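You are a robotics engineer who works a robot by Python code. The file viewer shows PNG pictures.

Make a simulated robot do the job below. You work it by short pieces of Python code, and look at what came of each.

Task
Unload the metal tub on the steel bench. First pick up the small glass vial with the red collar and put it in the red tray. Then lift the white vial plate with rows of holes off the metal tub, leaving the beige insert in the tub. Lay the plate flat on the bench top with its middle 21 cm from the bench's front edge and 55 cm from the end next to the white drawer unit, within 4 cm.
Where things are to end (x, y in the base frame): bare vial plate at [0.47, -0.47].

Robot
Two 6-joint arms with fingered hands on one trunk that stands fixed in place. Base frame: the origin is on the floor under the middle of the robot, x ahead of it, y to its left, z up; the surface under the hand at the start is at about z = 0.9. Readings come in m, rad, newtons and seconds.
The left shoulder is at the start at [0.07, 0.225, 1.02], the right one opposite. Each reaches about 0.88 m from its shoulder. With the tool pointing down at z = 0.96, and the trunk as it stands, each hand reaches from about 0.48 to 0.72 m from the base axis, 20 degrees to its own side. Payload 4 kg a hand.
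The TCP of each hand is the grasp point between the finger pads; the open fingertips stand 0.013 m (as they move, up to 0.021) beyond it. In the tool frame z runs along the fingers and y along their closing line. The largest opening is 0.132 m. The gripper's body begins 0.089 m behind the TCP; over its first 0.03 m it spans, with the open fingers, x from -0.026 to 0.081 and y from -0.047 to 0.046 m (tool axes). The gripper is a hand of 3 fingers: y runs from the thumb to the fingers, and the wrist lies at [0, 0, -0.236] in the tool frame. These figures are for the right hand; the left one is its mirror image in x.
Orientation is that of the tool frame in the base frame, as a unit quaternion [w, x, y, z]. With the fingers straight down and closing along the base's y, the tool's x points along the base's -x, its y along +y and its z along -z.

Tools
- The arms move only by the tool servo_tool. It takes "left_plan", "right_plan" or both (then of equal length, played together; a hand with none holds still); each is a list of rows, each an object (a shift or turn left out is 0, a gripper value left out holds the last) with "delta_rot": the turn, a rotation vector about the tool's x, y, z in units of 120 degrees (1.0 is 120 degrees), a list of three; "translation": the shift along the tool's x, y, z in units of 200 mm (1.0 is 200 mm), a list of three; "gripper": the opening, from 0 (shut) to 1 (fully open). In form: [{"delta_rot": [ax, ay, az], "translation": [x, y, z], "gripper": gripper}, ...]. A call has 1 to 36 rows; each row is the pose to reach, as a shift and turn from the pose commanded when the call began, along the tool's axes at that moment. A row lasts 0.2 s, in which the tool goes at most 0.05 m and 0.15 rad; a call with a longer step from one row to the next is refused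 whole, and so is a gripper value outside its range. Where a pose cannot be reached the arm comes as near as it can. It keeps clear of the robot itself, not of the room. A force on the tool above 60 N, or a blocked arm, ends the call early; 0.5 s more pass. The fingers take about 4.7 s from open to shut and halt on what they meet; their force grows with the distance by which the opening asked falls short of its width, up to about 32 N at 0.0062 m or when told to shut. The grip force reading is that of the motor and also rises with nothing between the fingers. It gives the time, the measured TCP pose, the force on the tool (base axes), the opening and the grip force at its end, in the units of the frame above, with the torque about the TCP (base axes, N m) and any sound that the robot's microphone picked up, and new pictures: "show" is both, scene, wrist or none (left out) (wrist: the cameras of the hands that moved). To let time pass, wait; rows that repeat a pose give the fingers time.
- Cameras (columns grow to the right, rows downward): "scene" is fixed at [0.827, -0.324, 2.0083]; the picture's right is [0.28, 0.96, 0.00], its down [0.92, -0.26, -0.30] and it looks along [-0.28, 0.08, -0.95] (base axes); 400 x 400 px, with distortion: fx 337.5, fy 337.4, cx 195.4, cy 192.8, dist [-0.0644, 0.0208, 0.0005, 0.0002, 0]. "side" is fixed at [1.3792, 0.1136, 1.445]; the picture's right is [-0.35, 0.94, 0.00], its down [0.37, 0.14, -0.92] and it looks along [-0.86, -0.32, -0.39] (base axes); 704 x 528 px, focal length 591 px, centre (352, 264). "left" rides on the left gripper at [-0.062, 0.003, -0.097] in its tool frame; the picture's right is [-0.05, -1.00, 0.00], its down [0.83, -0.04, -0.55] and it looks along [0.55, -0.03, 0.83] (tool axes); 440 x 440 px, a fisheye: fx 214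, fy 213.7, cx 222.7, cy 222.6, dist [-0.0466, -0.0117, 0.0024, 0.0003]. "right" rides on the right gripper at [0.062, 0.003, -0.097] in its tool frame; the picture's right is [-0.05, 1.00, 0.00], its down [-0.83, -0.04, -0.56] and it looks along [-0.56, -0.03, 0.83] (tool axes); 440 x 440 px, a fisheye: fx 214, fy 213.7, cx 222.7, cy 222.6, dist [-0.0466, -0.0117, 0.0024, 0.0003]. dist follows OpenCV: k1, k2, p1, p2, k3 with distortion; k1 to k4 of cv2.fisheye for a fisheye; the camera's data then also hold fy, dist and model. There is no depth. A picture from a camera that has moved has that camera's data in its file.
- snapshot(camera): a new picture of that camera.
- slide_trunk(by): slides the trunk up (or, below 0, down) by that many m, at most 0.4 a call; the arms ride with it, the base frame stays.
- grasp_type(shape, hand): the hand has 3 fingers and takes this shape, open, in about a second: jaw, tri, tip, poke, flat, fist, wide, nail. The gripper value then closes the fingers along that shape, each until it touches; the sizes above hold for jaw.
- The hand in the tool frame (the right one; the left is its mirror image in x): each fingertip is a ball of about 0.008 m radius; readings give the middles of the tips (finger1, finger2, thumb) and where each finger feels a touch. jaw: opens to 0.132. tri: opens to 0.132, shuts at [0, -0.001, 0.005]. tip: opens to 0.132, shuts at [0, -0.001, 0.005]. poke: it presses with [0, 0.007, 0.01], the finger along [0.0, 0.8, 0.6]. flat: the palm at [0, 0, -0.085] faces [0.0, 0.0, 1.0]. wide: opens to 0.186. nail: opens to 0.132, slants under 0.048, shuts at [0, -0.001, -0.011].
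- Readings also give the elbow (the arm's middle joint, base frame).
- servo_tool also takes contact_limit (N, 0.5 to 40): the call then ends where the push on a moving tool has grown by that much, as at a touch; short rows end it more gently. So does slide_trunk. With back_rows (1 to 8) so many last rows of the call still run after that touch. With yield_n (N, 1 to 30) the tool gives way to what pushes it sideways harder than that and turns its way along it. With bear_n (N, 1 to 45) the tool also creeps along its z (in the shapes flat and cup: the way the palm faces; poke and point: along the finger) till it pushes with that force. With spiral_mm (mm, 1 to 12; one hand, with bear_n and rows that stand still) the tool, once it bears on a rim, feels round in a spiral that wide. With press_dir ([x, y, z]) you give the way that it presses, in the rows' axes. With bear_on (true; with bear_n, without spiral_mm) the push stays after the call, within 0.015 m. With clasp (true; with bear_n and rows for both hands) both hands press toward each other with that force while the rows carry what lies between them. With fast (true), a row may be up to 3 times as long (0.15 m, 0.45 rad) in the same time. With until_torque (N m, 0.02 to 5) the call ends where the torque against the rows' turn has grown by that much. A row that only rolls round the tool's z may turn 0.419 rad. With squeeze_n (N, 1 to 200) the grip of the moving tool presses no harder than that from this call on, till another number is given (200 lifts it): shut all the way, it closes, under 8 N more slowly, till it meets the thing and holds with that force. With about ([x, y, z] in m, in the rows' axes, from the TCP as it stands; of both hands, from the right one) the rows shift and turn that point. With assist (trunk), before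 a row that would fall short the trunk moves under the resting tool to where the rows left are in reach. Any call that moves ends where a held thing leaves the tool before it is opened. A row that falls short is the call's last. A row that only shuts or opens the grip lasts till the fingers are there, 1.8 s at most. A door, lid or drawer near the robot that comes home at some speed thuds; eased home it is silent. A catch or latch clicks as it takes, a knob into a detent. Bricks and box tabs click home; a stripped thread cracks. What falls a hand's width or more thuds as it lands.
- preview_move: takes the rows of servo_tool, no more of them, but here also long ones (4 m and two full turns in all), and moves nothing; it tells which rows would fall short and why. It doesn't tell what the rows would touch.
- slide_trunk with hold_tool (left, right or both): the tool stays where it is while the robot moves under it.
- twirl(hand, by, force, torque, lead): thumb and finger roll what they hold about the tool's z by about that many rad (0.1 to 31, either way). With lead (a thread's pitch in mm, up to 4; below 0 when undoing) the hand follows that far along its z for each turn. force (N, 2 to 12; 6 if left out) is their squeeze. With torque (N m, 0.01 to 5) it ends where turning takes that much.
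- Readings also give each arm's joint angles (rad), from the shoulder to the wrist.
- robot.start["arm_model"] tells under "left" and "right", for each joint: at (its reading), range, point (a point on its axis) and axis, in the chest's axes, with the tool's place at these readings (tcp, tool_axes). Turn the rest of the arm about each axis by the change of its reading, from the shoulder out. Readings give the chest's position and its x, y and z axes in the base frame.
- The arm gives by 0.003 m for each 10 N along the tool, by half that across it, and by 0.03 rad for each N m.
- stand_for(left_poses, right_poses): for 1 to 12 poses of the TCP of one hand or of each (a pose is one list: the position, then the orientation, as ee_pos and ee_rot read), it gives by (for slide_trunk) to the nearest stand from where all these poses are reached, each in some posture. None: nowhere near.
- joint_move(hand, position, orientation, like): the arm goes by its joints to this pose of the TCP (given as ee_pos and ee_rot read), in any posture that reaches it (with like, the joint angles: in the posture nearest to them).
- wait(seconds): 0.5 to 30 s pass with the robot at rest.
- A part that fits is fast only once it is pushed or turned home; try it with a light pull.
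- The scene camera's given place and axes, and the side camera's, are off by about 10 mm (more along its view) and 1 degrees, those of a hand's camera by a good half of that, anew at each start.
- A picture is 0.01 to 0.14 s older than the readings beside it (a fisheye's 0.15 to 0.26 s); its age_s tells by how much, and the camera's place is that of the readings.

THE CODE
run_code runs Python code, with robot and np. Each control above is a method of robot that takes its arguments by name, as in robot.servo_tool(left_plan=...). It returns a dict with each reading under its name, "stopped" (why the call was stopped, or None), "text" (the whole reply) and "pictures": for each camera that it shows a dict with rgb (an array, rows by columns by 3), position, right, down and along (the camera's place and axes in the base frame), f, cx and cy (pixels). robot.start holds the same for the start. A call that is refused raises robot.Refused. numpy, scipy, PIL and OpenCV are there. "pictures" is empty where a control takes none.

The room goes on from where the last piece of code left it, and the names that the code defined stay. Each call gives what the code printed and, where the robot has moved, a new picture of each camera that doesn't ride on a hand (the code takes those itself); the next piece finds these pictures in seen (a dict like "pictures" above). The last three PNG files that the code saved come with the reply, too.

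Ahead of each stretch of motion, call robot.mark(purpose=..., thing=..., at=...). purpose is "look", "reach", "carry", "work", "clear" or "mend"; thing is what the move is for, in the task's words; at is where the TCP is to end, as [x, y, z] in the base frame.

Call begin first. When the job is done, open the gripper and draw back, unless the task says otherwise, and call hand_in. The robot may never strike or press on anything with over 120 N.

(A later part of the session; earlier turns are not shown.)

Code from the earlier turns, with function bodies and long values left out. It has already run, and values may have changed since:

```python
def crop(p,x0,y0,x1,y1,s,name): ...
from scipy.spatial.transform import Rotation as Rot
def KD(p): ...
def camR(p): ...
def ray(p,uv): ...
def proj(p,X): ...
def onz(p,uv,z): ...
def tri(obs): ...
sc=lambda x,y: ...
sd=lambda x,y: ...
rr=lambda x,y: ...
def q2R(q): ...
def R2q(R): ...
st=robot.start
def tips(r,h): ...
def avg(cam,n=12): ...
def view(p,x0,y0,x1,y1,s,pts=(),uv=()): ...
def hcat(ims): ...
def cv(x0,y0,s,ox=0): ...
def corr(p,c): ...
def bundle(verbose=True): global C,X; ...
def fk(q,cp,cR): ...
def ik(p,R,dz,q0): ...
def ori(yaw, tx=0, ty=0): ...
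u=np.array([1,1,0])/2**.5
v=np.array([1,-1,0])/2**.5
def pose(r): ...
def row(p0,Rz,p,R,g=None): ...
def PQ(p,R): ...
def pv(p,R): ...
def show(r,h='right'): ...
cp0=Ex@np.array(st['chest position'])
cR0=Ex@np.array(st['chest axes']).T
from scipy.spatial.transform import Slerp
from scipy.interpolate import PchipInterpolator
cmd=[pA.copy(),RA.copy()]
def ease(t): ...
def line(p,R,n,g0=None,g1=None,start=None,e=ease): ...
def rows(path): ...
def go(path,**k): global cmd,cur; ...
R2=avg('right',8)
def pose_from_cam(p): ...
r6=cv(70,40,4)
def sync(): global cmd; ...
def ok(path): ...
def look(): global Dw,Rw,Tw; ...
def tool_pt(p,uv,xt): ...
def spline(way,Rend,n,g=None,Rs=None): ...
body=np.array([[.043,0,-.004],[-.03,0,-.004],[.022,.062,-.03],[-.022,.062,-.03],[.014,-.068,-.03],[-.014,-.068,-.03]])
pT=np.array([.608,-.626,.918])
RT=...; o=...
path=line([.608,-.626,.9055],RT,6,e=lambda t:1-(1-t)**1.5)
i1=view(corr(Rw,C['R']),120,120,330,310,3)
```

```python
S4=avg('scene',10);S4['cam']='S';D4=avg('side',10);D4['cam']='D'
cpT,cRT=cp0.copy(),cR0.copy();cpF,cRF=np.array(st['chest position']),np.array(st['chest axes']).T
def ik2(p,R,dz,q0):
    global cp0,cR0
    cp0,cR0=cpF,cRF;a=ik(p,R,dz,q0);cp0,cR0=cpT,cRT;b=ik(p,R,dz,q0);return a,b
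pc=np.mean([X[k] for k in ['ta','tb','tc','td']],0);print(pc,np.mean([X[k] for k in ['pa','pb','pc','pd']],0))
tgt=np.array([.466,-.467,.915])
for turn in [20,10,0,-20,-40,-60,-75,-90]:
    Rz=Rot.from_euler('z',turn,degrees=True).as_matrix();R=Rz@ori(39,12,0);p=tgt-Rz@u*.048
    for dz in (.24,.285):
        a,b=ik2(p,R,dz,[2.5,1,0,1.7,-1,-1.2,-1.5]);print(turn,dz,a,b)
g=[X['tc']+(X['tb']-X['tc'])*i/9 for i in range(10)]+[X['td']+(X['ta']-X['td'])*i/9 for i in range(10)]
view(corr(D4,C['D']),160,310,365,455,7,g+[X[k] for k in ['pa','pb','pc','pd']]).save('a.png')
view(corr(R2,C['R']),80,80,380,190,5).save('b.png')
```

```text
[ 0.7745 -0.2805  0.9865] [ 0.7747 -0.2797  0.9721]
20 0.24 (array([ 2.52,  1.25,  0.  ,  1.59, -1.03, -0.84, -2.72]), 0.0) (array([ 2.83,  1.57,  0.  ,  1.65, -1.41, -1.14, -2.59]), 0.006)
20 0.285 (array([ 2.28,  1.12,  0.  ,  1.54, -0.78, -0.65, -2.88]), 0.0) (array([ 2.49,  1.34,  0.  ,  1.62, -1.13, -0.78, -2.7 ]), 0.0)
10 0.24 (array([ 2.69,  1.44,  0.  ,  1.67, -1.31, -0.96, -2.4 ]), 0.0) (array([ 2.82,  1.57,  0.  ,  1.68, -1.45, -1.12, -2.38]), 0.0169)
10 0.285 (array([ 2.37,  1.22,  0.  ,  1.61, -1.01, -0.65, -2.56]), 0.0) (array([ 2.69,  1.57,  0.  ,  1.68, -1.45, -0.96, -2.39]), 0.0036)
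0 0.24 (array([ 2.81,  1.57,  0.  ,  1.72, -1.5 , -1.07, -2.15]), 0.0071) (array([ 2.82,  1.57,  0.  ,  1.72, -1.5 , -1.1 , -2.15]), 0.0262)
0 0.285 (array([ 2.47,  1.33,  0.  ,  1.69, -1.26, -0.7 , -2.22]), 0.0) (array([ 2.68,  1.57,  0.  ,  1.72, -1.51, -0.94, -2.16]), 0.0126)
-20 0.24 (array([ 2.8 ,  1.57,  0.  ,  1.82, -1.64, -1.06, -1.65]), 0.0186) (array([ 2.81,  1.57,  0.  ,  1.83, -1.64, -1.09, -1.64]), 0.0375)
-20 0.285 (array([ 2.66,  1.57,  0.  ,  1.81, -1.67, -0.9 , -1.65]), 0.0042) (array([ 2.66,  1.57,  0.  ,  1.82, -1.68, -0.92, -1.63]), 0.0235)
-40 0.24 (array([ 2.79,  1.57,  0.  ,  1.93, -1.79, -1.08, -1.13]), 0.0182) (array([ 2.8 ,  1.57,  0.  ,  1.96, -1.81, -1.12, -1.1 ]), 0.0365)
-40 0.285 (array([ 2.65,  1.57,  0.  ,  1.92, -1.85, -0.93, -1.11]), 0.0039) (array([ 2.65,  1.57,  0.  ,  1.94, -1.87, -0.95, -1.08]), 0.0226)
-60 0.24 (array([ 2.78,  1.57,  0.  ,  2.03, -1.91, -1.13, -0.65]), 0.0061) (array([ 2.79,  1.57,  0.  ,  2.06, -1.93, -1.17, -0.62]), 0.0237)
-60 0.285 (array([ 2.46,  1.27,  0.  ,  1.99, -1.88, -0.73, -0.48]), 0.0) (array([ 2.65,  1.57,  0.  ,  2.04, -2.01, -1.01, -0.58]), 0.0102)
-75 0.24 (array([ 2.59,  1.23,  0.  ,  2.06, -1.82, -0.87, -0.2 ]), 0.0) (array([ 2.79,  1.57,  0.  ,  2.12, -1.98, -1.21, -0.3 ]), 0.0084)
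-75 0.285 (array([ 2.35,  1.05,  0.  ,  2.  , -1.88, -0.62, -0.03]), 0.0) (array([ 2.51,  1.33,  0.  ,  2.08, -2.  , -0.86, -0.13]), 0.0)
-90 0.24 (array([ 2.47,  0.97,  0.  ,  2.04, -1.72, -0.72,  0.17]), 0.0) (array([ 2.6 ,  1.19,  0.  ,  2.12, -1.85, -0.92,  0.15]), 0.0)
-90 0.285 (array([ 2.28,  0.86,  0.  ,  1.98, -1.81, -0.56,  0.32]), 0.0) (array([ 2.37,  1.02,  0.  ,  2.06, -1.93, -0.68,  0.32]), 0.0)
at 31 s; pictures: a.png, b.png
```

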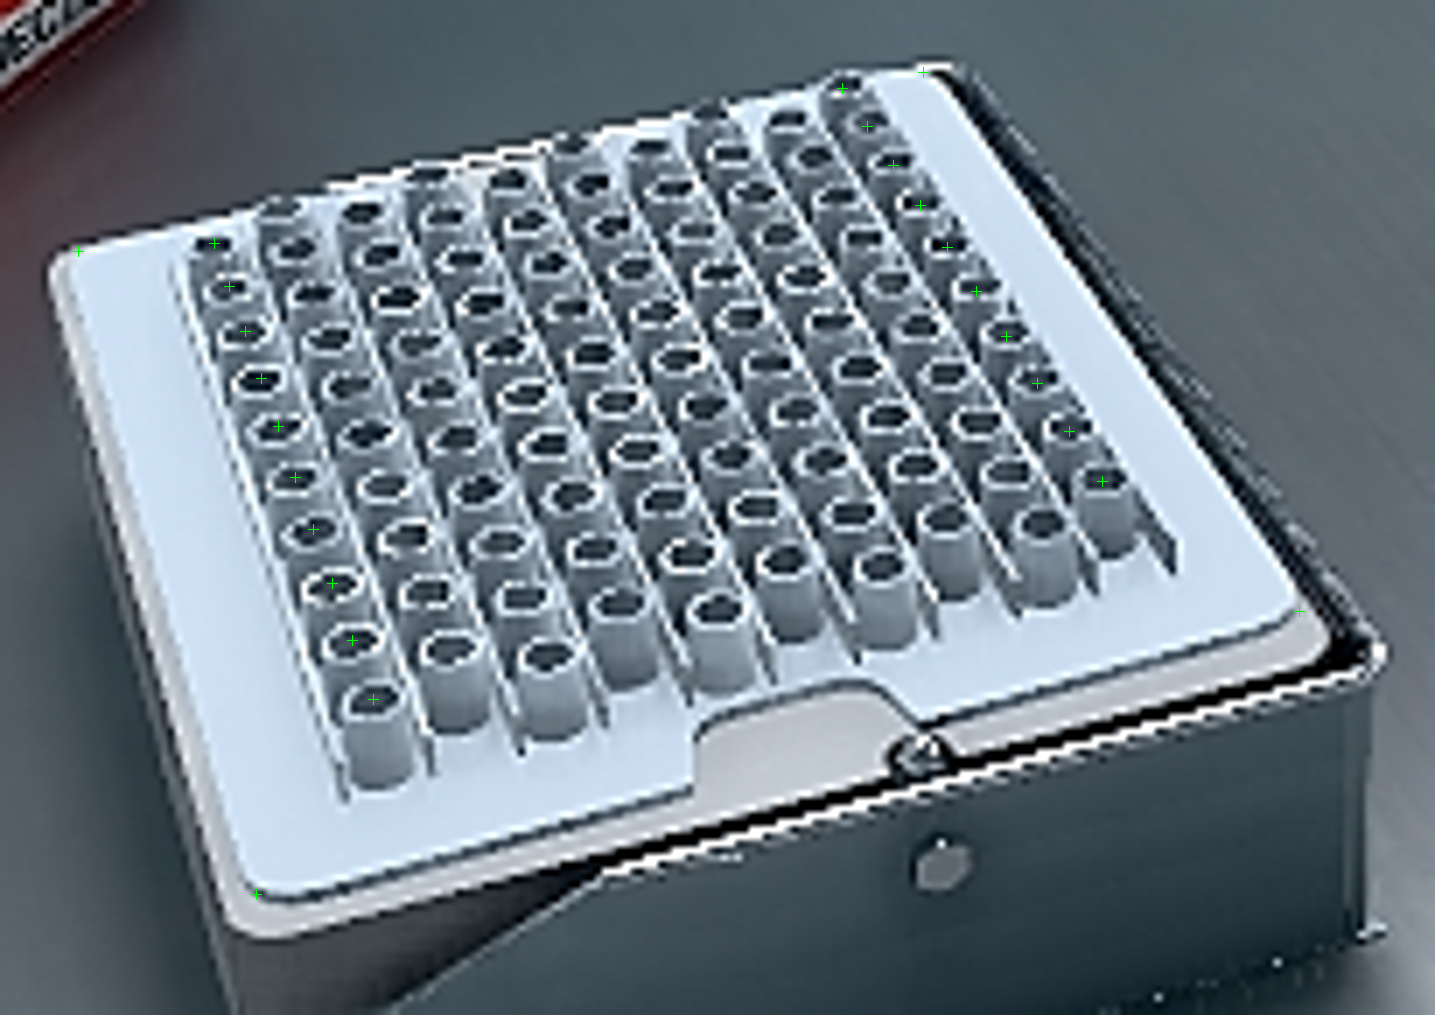

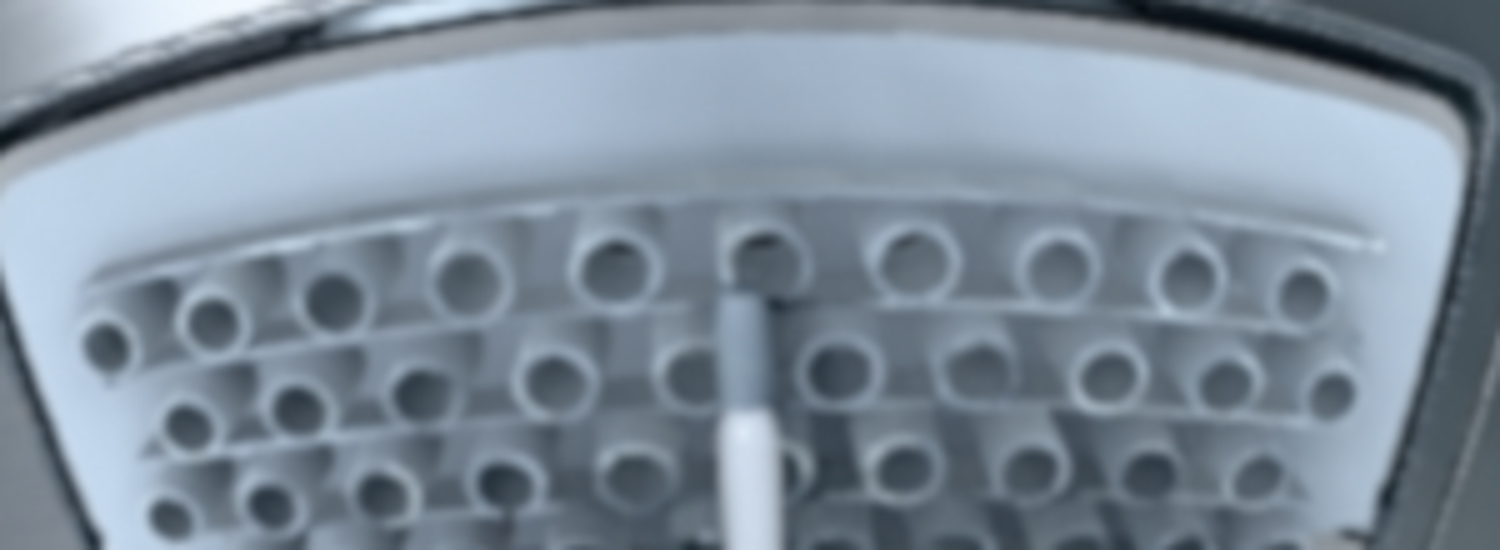

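```python
sync()
pc=np.array([.7742,-.2812,.9865])
RP=ori(-141,-12.2,1.0);pP=pc-.051*u;print(pP,RP)
pre=np.r_[pP[:2],1.03]
path=spline([[.607,-.625,.955],[.62,-.57,1.02],[.70,-.39,1.045],pre],RP,26,g=lambda t:.15+.85*np.clip((t-.25)/.72,0,1),Rs=lambda t,s:(s-.12)/.85)
o=ok(path+[(np.r_[pP[:2],.975]+[.001,0,0],RP,None)]);print(o);assert o[0]
print(np.array([np.r_[p,g] for p,_,g in path])[:10])
robot.mark(purpose='reach',thing='white vial plate',at=[pP[0],pP[1],.981])
go(path)
cur=robot.grasp_type(shape='wide',hand='right');show(cur)
look();print(Tw)
view(corr(Rw,C['R']),0,0,440,440,3,list(Tw)+g).save('a.png')
view(corr(Dw,C['D']),150,250,370,450,5,list(Tw)).save('b.png')
```

```text
sync [ 0.6081 -0.626   0.907 ] [ 0.0001 -0.0004 -0.0004] [-0.0003 -0.0003  0.0003]
[ 0.7381 -0.3173  0.9865] [[ 0.7596  0.6264  0.1752]
 [ 0.6151 -0.7793  0.1194]
 [ 0.2113  0.0171 -0.9773]]
(True, 'every row is in reach')
[[ 0.608  -0.626   0.9089  0.15  ]
 [ 0.6077 -0.626   0.9145  0.15  ]
 [ 0.6074 -0.6259  0.9234  0.15  ]
 [ 0.6071 -0.6257  0.9348  0.15  ]
 [ 0.607  -0.6253  0.948   0.15  ]
 [ 0.6072 -0.6239  0.9624  0.15  ]
 [ 0.6087 -0.6164  0.9791  0.1727]
 [ 0.6118 -0.6028  0.9967  0.2181]
 [ 0.616  -0.5853  1.012   0.2635]
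 [ 0.6207 -0.5677  1.0208  0.3089]]
time: 36.9
right_ee_pos: [0.7379, -0.315, 1.0304]
right_ee_rot: [-0.031, 0.938, 0.332, 0.098]
right_force: [-0.4, 0.0, -0.1]
right_ft_torque: [-0.01, 0.01, 0.03]
right_width: 0.1318
right_grip_force: 0.0
right_shape: nail
right_fingertips: [[0.0116, 0.0735, 0.0052], [-0.0124, 0.0735, 0.0062], [0.0004, -0.0749, 0.0036]]
right_joint angles: [1.974, 0.211, 0.0, 0.747, 0.087, -1.065, 0.651]
right_elbow: [0.3706, -0.2907, 1.3563]
right joints allow a turn about the tool's z of: [2.269, -3.665]
trunk travel left (down, up): [-0.793, 0.047]
chest position: [0.0239, -0.0003, 1.2605]
chest axes: [[0.9998, 0.0, -0.0192], [0.0, 1.0, 0.0], [0.0192, 0.0, 0.9998]]
err [-0.0002  0.0023  0.0004] [0.0034 0.012  0.0026]
tips [[ 0.7938 -0.3644  1.0282]
 [ 0.7757 -0.379   1.0223]
 [ 0.6917 -0.2561  1.0264]]
time: 37.8
right_ee_pos: [0.7382, -0.3153, 1.0309]
right_ee_rot: [-0.031, 0.938, 0.332, 0.099]
right_force: [-0.1, -0.4, 0.3]
right_ft_torque: [-0.01, 0.05, 0.0]
right_width: 0.1842
right_grip_force: 0.0
right_shape: wide
right_fingertips: [[0.0125, 0.1013, -0.012], [-0.0114, 0.1003, -0.0108], [0.0003, -0.101, -0.0152]]
right_joint angles: [1.976, 0.211, 0.0, 0.747, 0.087, -1.065, 0.651]
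right_elbow: [0.3706, -0.2907, 1.3563]
trunk travel left (down, up): [-0.793, 0.047]
chest position: [0.0239, -0.0003, 1.2605]
chest axes: [[0.9998, 0.0, -0.0192], [0.0, 1.0, 0.0], [0.0192, 0.0, 0.9998]]
cam pose [ 0.7386 -0.3141  1.0327]
[[ 0.8094 -0.3879  1.046 ]
 [ 0.7908 -0.4017  1.0399]
 [ 0.6724 -0.2384  1.0451]]
at 38 s; pictures: scene, side, a.png, b.png
```

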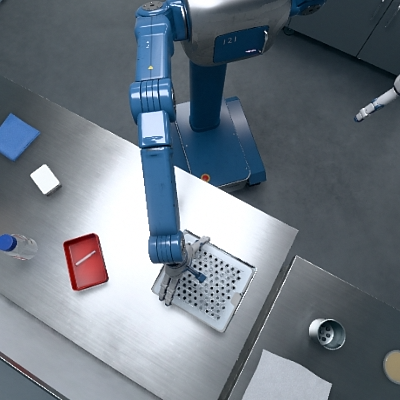

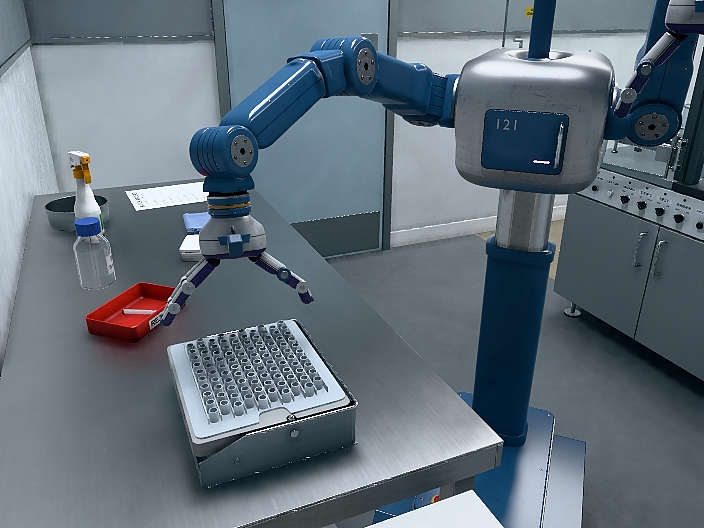

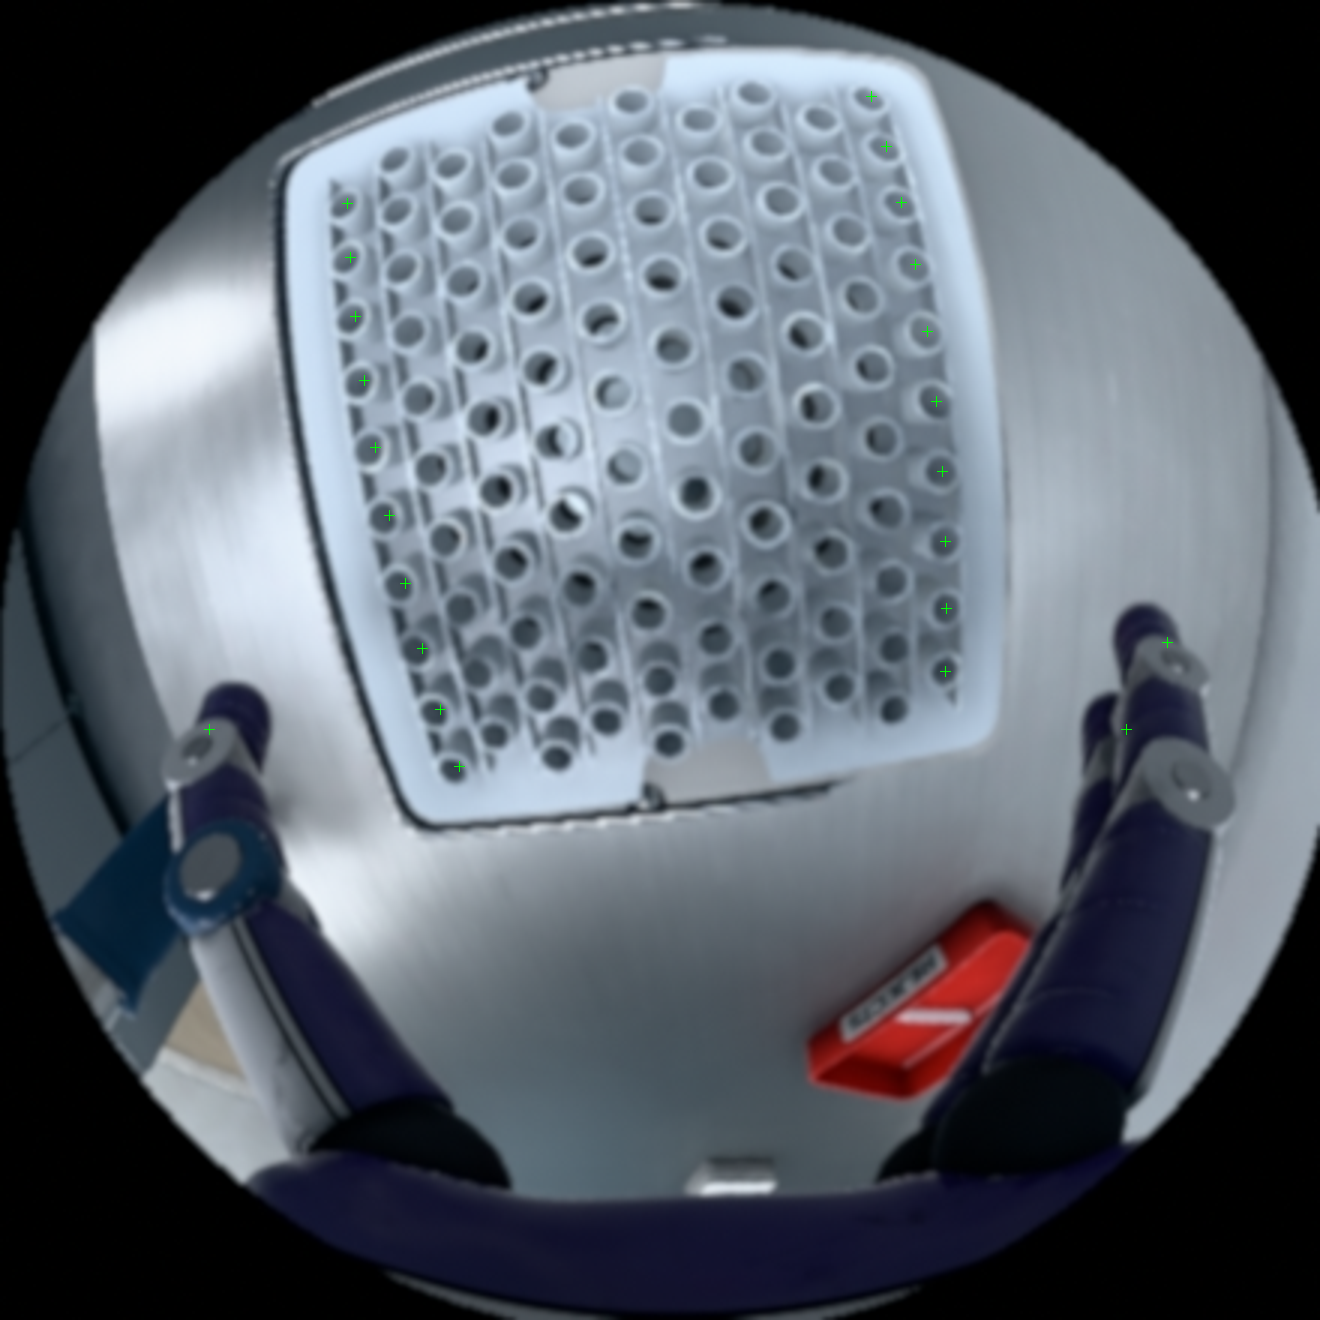

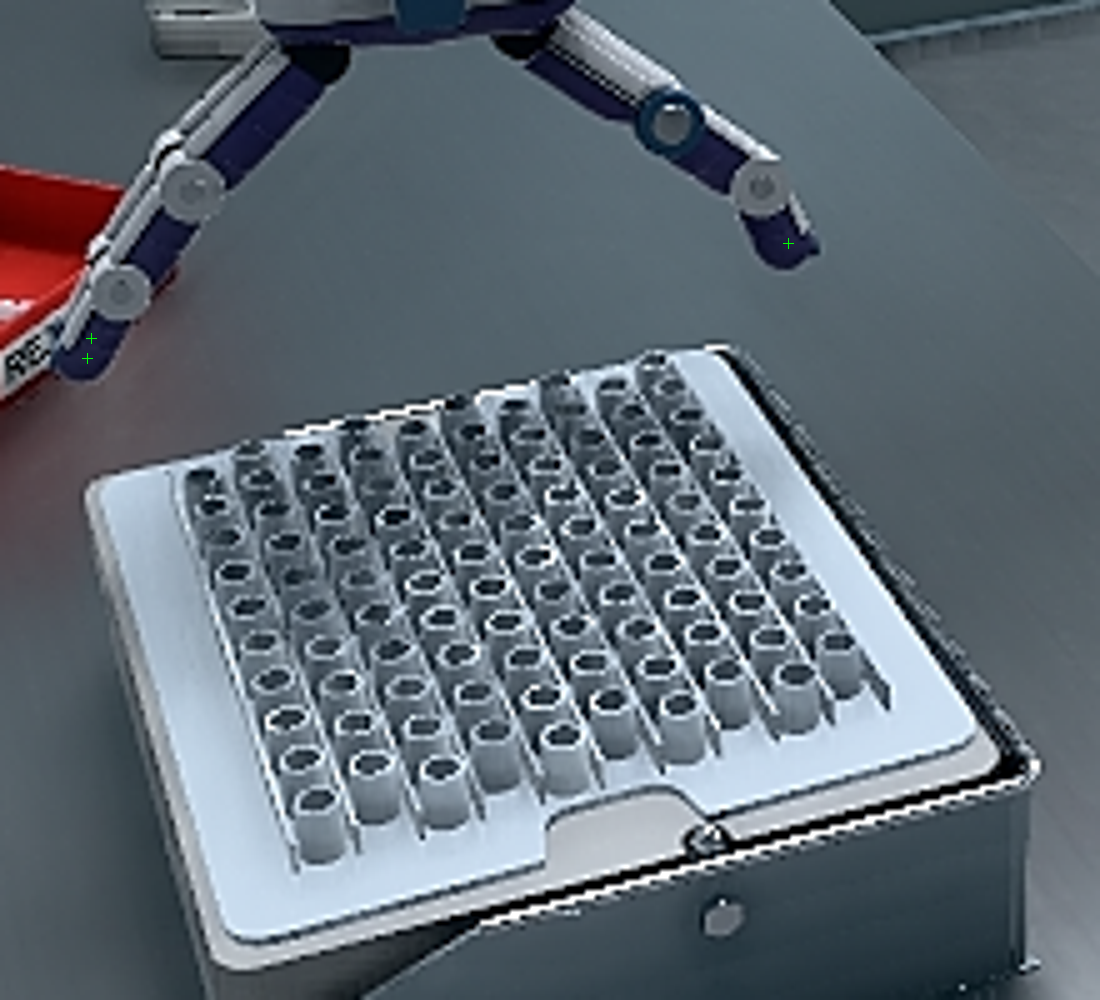

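```python
sync()
R5=Rw
pP=pc-.0505*u+np.array([0,-.001,0])
for tx in [10.4,10.8,11.2,11.6,12,12.4]:
    RP=ori(-141,-tx,1.9);pE=np.r_[pP[:2],.9808]
    path=line(pE,RP,12,e=lambda t:1-(1-t)**1.4);path=[(p,R,1-.085*min(1,(i+1)/5)) for i,(p,R,_) in enumerate(path)]
    o=ok(path+[(pE+[.001,0,-.004],RP,None)]);print(tx,o)
    if o[0]:break
assert o[0]
robot.mark(purpose='reach',thing='white vial plate',at=pE.tolist())
go(path,contact_limit=3,squeeze_n=200)
look()
def uvz(T): T=np.atleast_2d(T);return np.c_[(T-pc)@u,(T-pc)@v,T[:,2]]
print(uvz(Tw))
view(corr(Rw,C['R']),0,0,440,320,3,list(Tw)).save('a.png')
view(corr(Dw,C['D']),150,270,370,450,6,list(Tw)).save('b.png')
```

```text
sync [ 0.7378 -0.3174  1.0299] [-0.0004 -0.0001 -0.0001] [-0.0002 -0.0003 -0.0005]
10.4 (True, 'every row is in reach')
time: 40.6
right_ee_pos: [0.7388, -0.3175, 0.9812]
right_ee_rot: [-0.019, 0.939, 0.332, 0.084]
right_force: [-1.4, 0.5, 0.3]
right_ft_torque: [-0.02, 0.0, 0.01]
right_width: 0.1671
right_grip_force: 0.1
right_shape: wide
right_fingertips: [[0.0121, 0.0928, -0.0075], [-0.0116, 0.0934, -0.0079], [0.0002, -0.0939, -0.0075]]
right_joint angles: [1.871, 0.197, 0.0, 0.7, 0.075, -1.019, 0.663]
right_elbow: [0.3821, -0.287, 1.3218]
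right joints allow a turn about the tool's z of: [2.269, -3.665]
trunk travel left (down, up): [-0.793, 0.047]
chest position: [0.024, -0.0003, 1.2605]
chest axes: [[0.9998, 0.0, -0.0193], [0.0, 1.0, 0.0], [0.0193, 0.0, 0.9998]]
err [0.0003 0.0004 0.0004] [0.0033 0.0158 0.003 ]
tips [[ 0.8052 -0.3829  0.9925]
 [ 0.7873 -0.3982  0.9889]
 [ 0.679  -0.2449  0.9867]]
cam pose [ 0.7393 -0.3155  0.9833]
[[-0.05    0.0938  0.9925]
 [-0.0734  0.092   0.9889]
 [-0.0417 -0.093   0.9867]]
at 41 s; pictures: scene, side, a.png, b.png
```

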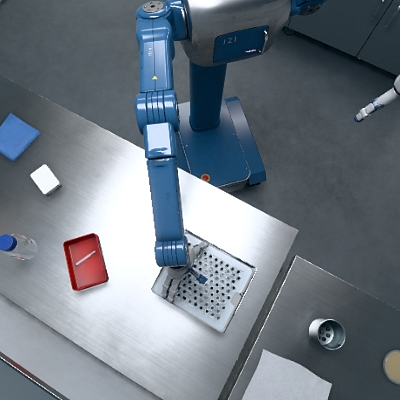

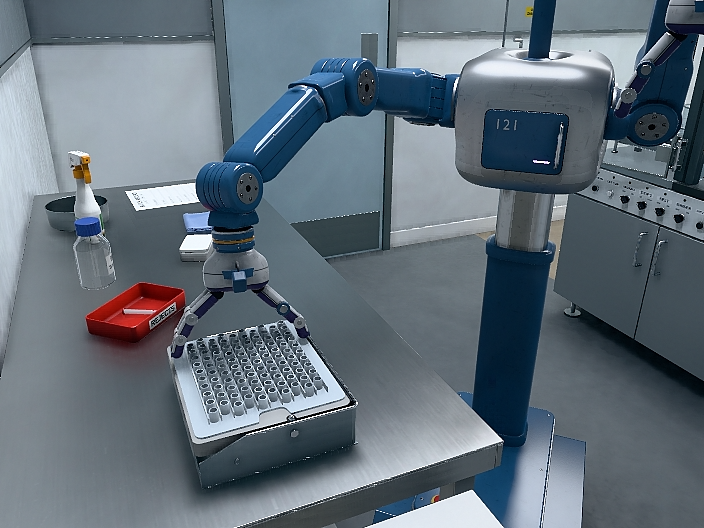

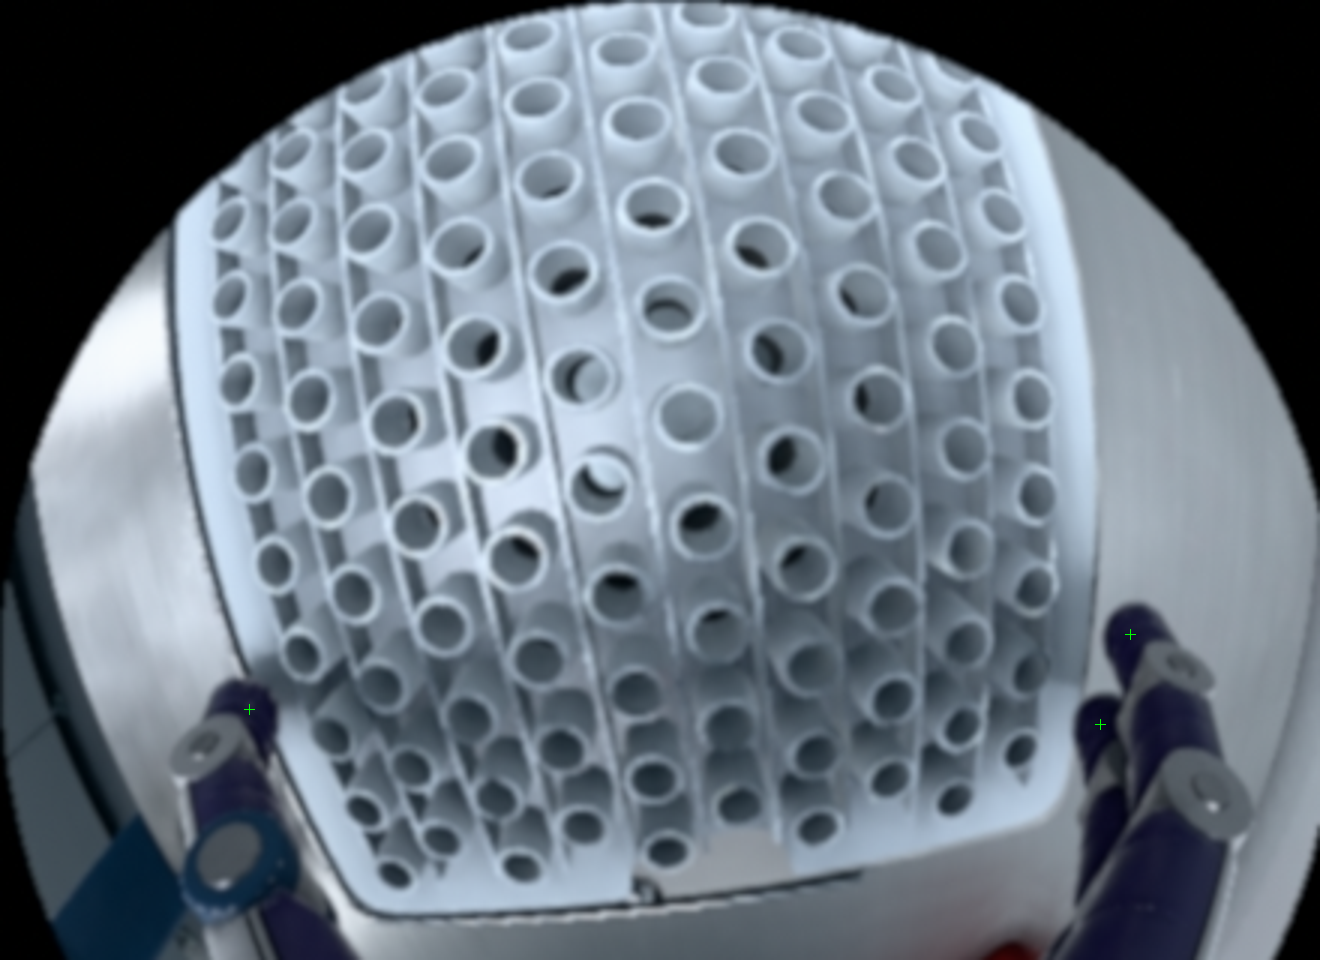

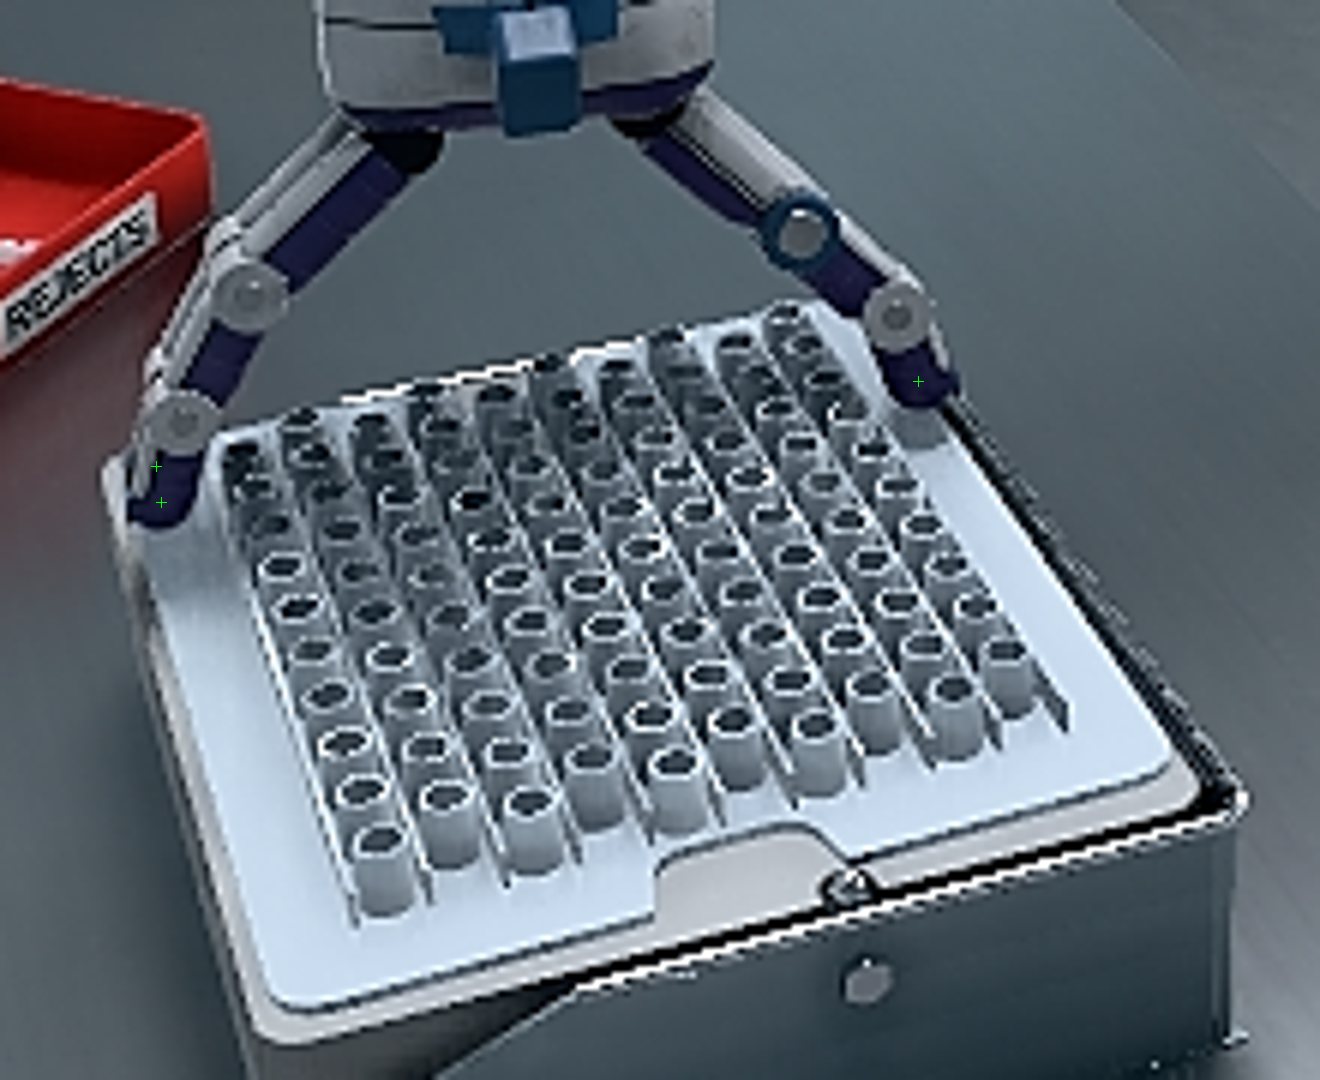

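```python
sync()
for tx in [9.6,10,10.4,10.8,11.2]:
    RP=ori(-141,-tx,1.5);pE=np.r_[pP[:2],.978]
    path=line(pE,RP,2,.915,.89)+[(pE,RP,0.0)]
    o=ok(path+[(pE+[.0005,0,-.001],RP,None)]);print(tx,o)
    if o[0]:break
assert o[0]
robot.mark(purpose='reach',thing='white vial plate',at=pE.tolist())
go(path,squeeze_n=24)
look();print(uvz(Tw))
def touches():
    p,R=pose(cur);ft=np.array(cur['right_fingertips'])
    for f,t in zip(ft,cur.get('right_touch',[])):
        try: t=np.array(t,float);print(uvz(p+R@t),'normal',R@(t-f)/np.linalg.norm(t-f))
        except Exception as e: print(t)
touches()
view(corr(Rw,C['R']),0,0,440,320,3,list(Tw)).save('a.png')
view(corr(Dw,C['D']),150,270,370,450,6,list(Tw)).save('b.png')
```

```text
sync [ 0.7387 -0.3178  0.9808] [0.0002 0.0001 0.    ] [0.001  0.0016 0.0005]
9.6 (True, 'every row is in reach')
time: 42.1
right_ee_pos: [0.7399, -0.3176, 0.9793]
right_ee_rot: [-0.021, 0.94, 0.333, 0.075]
right_force: [-0.8, 1.2, 2.2]
right_ft_torque: [0.0, -0.01, 0.02]
right_width: 0.1608
right_grip_force: 24.0
right_shape: wide
right_fingertips: [[0.012, 0.0851, -0.0016], [-0.0121, 0.0893, -0.0043], [0.0003, -0.0896, -0.0065]]
right_touch: [[0.0118, 0.0799, -0.0024], [-0.0121, 0.0835, -0.0061], [-0.0004, -0.084, -0.0095]]
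right_joint angles: [1.831, 0.19, 0.0, 0.625, 0.077, -1.079, 0.67]
right_elbow: [0.3821, -0.2861, 1.3128]
right joints allow a turn about the tool's z of: [2.269, -3.665]
trunk travel left (down, up): [-0.793, 0.047]
chest position: [0.0242, 0.0007, 1.26]
chest axes: [[0.9998, 0.0, -0.0187], [0.0, 1.0, -0.0001], [0.0187, 0.0001, 0.9998]]
err [0.0014 0.0003 0.0013] [0.0044 0.019  0.0036]
tips [[ 0.8024 -0.3764  0.9836]
 [ 0.7862 -0.3949  0.9826]
 [ 0.683  -0.2483  0.9848]]
cam pose [ 0.7393 -0.3151  0.9812]
[[-0.0474  0.0873  0.9836]
 [-0.0719  0.0889  0.9826]
 [-0.0413 -0.0878  0.9848]]
[[-0.0472  0.0821  0.9843]] normal [-0.6695  0.7306  0.1339]
[[-0.0716  0.0831  0.9843]] normal [-0.6382  0.716   0.2828]
[[-0.043  -0.0823  0.9877]] normal [ 0.4074 -0.7913  0.4559]
at 42 s; pictures: scene, side, a.png, b.png
```

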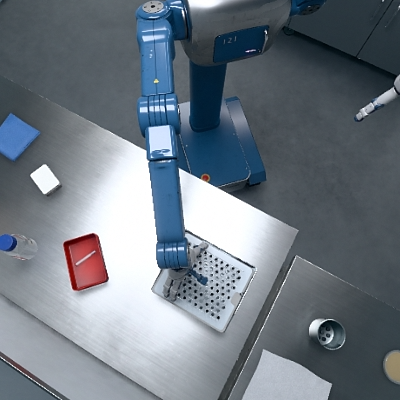

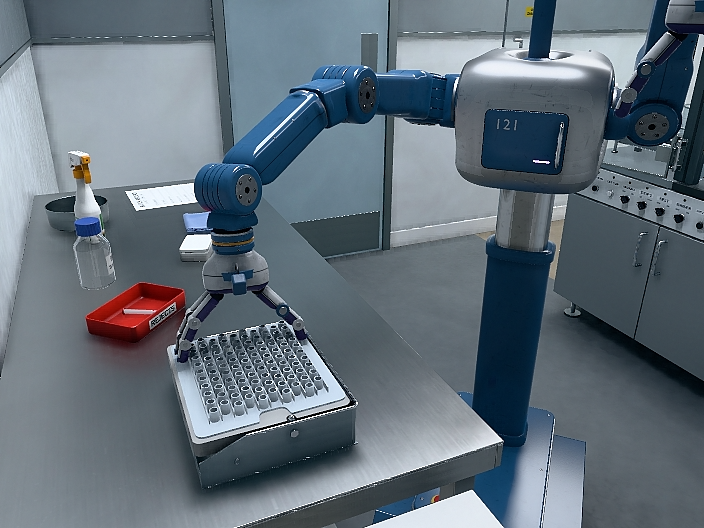

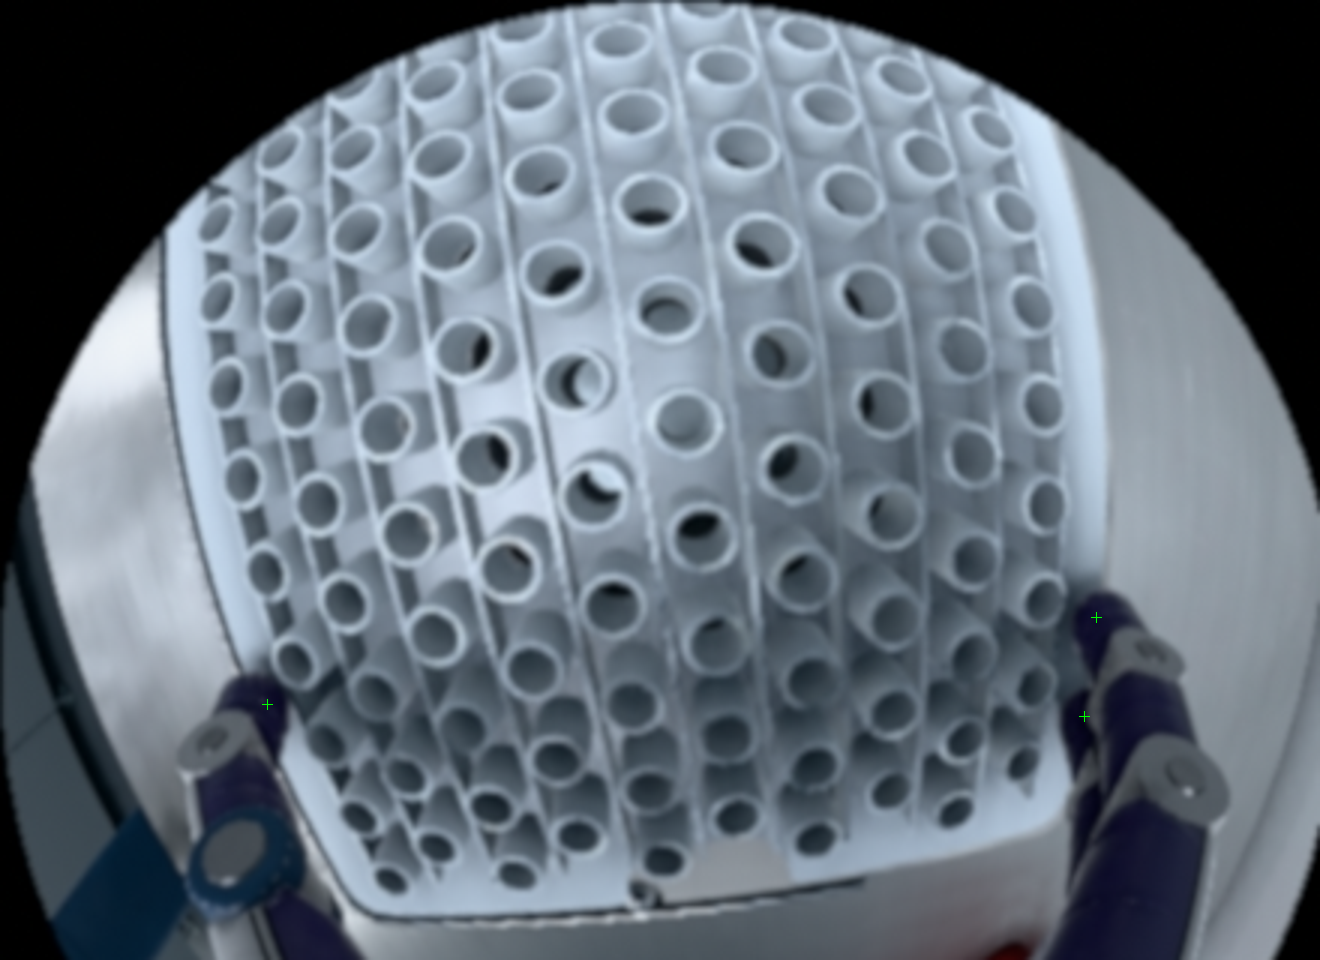

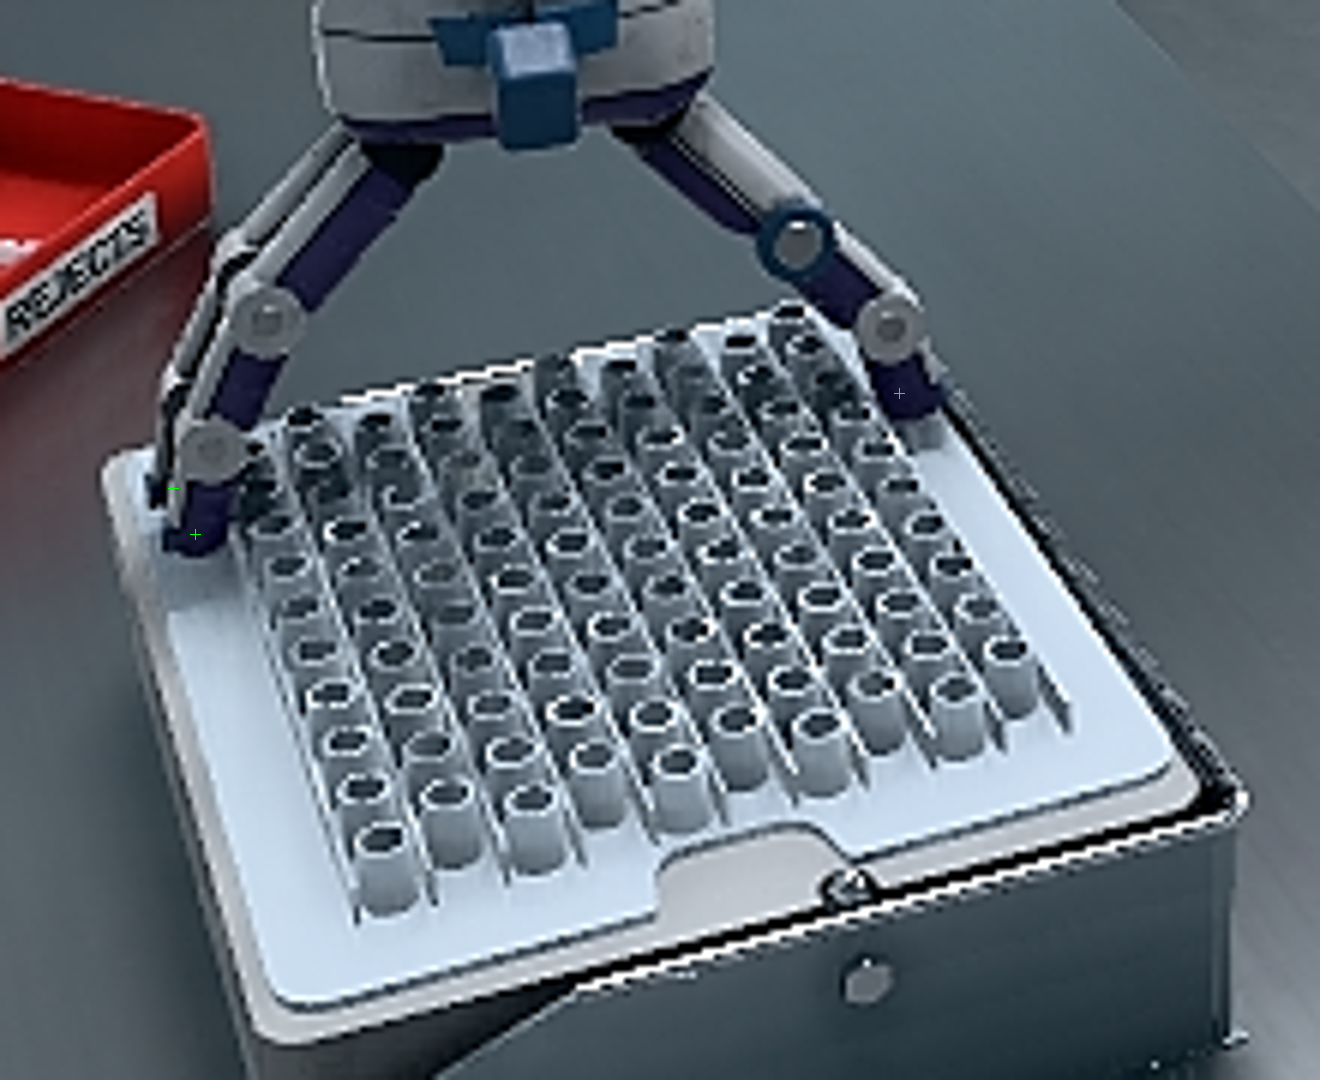

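```python
R6=Rw;D6=Dw;st6=cur
sync()
robot.mark(purpose='carry',thing='white vial plate',at=[.498,-.499,.91])
path=line(cmd[0]+[-.0005,0,.014],cmd[1],5);assert ok(path)[0]
go(path)
look();print(uvz(Tw));touches()
view(corr(Rw,C['R']),0,0,440,320,3,list(Tw)).save('a.png')
view(corr(Dw,C['D']),150,270,370,450,6,list(Tw)).save('b.png')
```

```text
sync [ 0.7386 -0.318   0.9783] [ 0.0001 -0.      0.0003] [-0.0008 -0.0021  0.0001]
time: 43.5
right_ee_pos: [0.7391, -0.3172, 0.9908]
right_ee_rot: [-0.021, 0.94, 0.332, 0.074]
right_force: [0.1, 0.0, -0.9]
right_ft_torque: [-0.04, 0.03, -0.03]
right_width: 0.1603
right_grip_force: 24.0
right_shape: wide
right_fingertips: [[0.012, 0.0851, -0.0016], [-0.0121, 0.0893, -0.0043], [0.0006, -0.0896, -0.0051]]
right_touch: [[0.0107, 0.0809, -0.0023], [-0.0116, 0.0843, -0.0058], [0.0003, -0.0831, -0.0078]]
right_joint angles: [1.862, 0.192, 0.0, 0.646, 0.068, -1.089, 0.675]
right_elbow: [0.3809, -0.2895, 1.3219]
right joints allow a turn about the tool's z of: [2.269, -3.665]
trunk travel left (down, up): [-0.793, 0.047]
chest position: [0.025, -0.0002, 1.2598]
chest axes: [[0.9998, 0.0, -0.0195], [0.0, 1.0, 0.0003], [0.0195, -0.0003, 0.9998]]
err [ 0.001   0.0008 -0.0015] [0.0047 0.0231 0.0017]
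tips [[ 0.8015 -0.3761  0.995 ]
 [ 0.7853 -0.3946  0.9941]
 [ 0.6827 -0.2475  0.9951]]
cam pose [ 0.7383 -0.317   0.9929]
[[-0.0478  0.0865  0.995 ]
 [-0.0724  0.088   0.9941]
 [-0.0409 -0.0885  0.9951]]
[[-0.0488  0.0821  0.9955]] normal [-0.836   0.5392  0.1016]
[[-0.0716  0.0831  0.9956]] normal [-0.5608  0.7763  0.288 ]
[[-0.0423 -0.0822  0.9978]] normal [ 0.4982 -0.7788  0.3811]
at 44 s; pictures: scene, side, a.png, b.png
```

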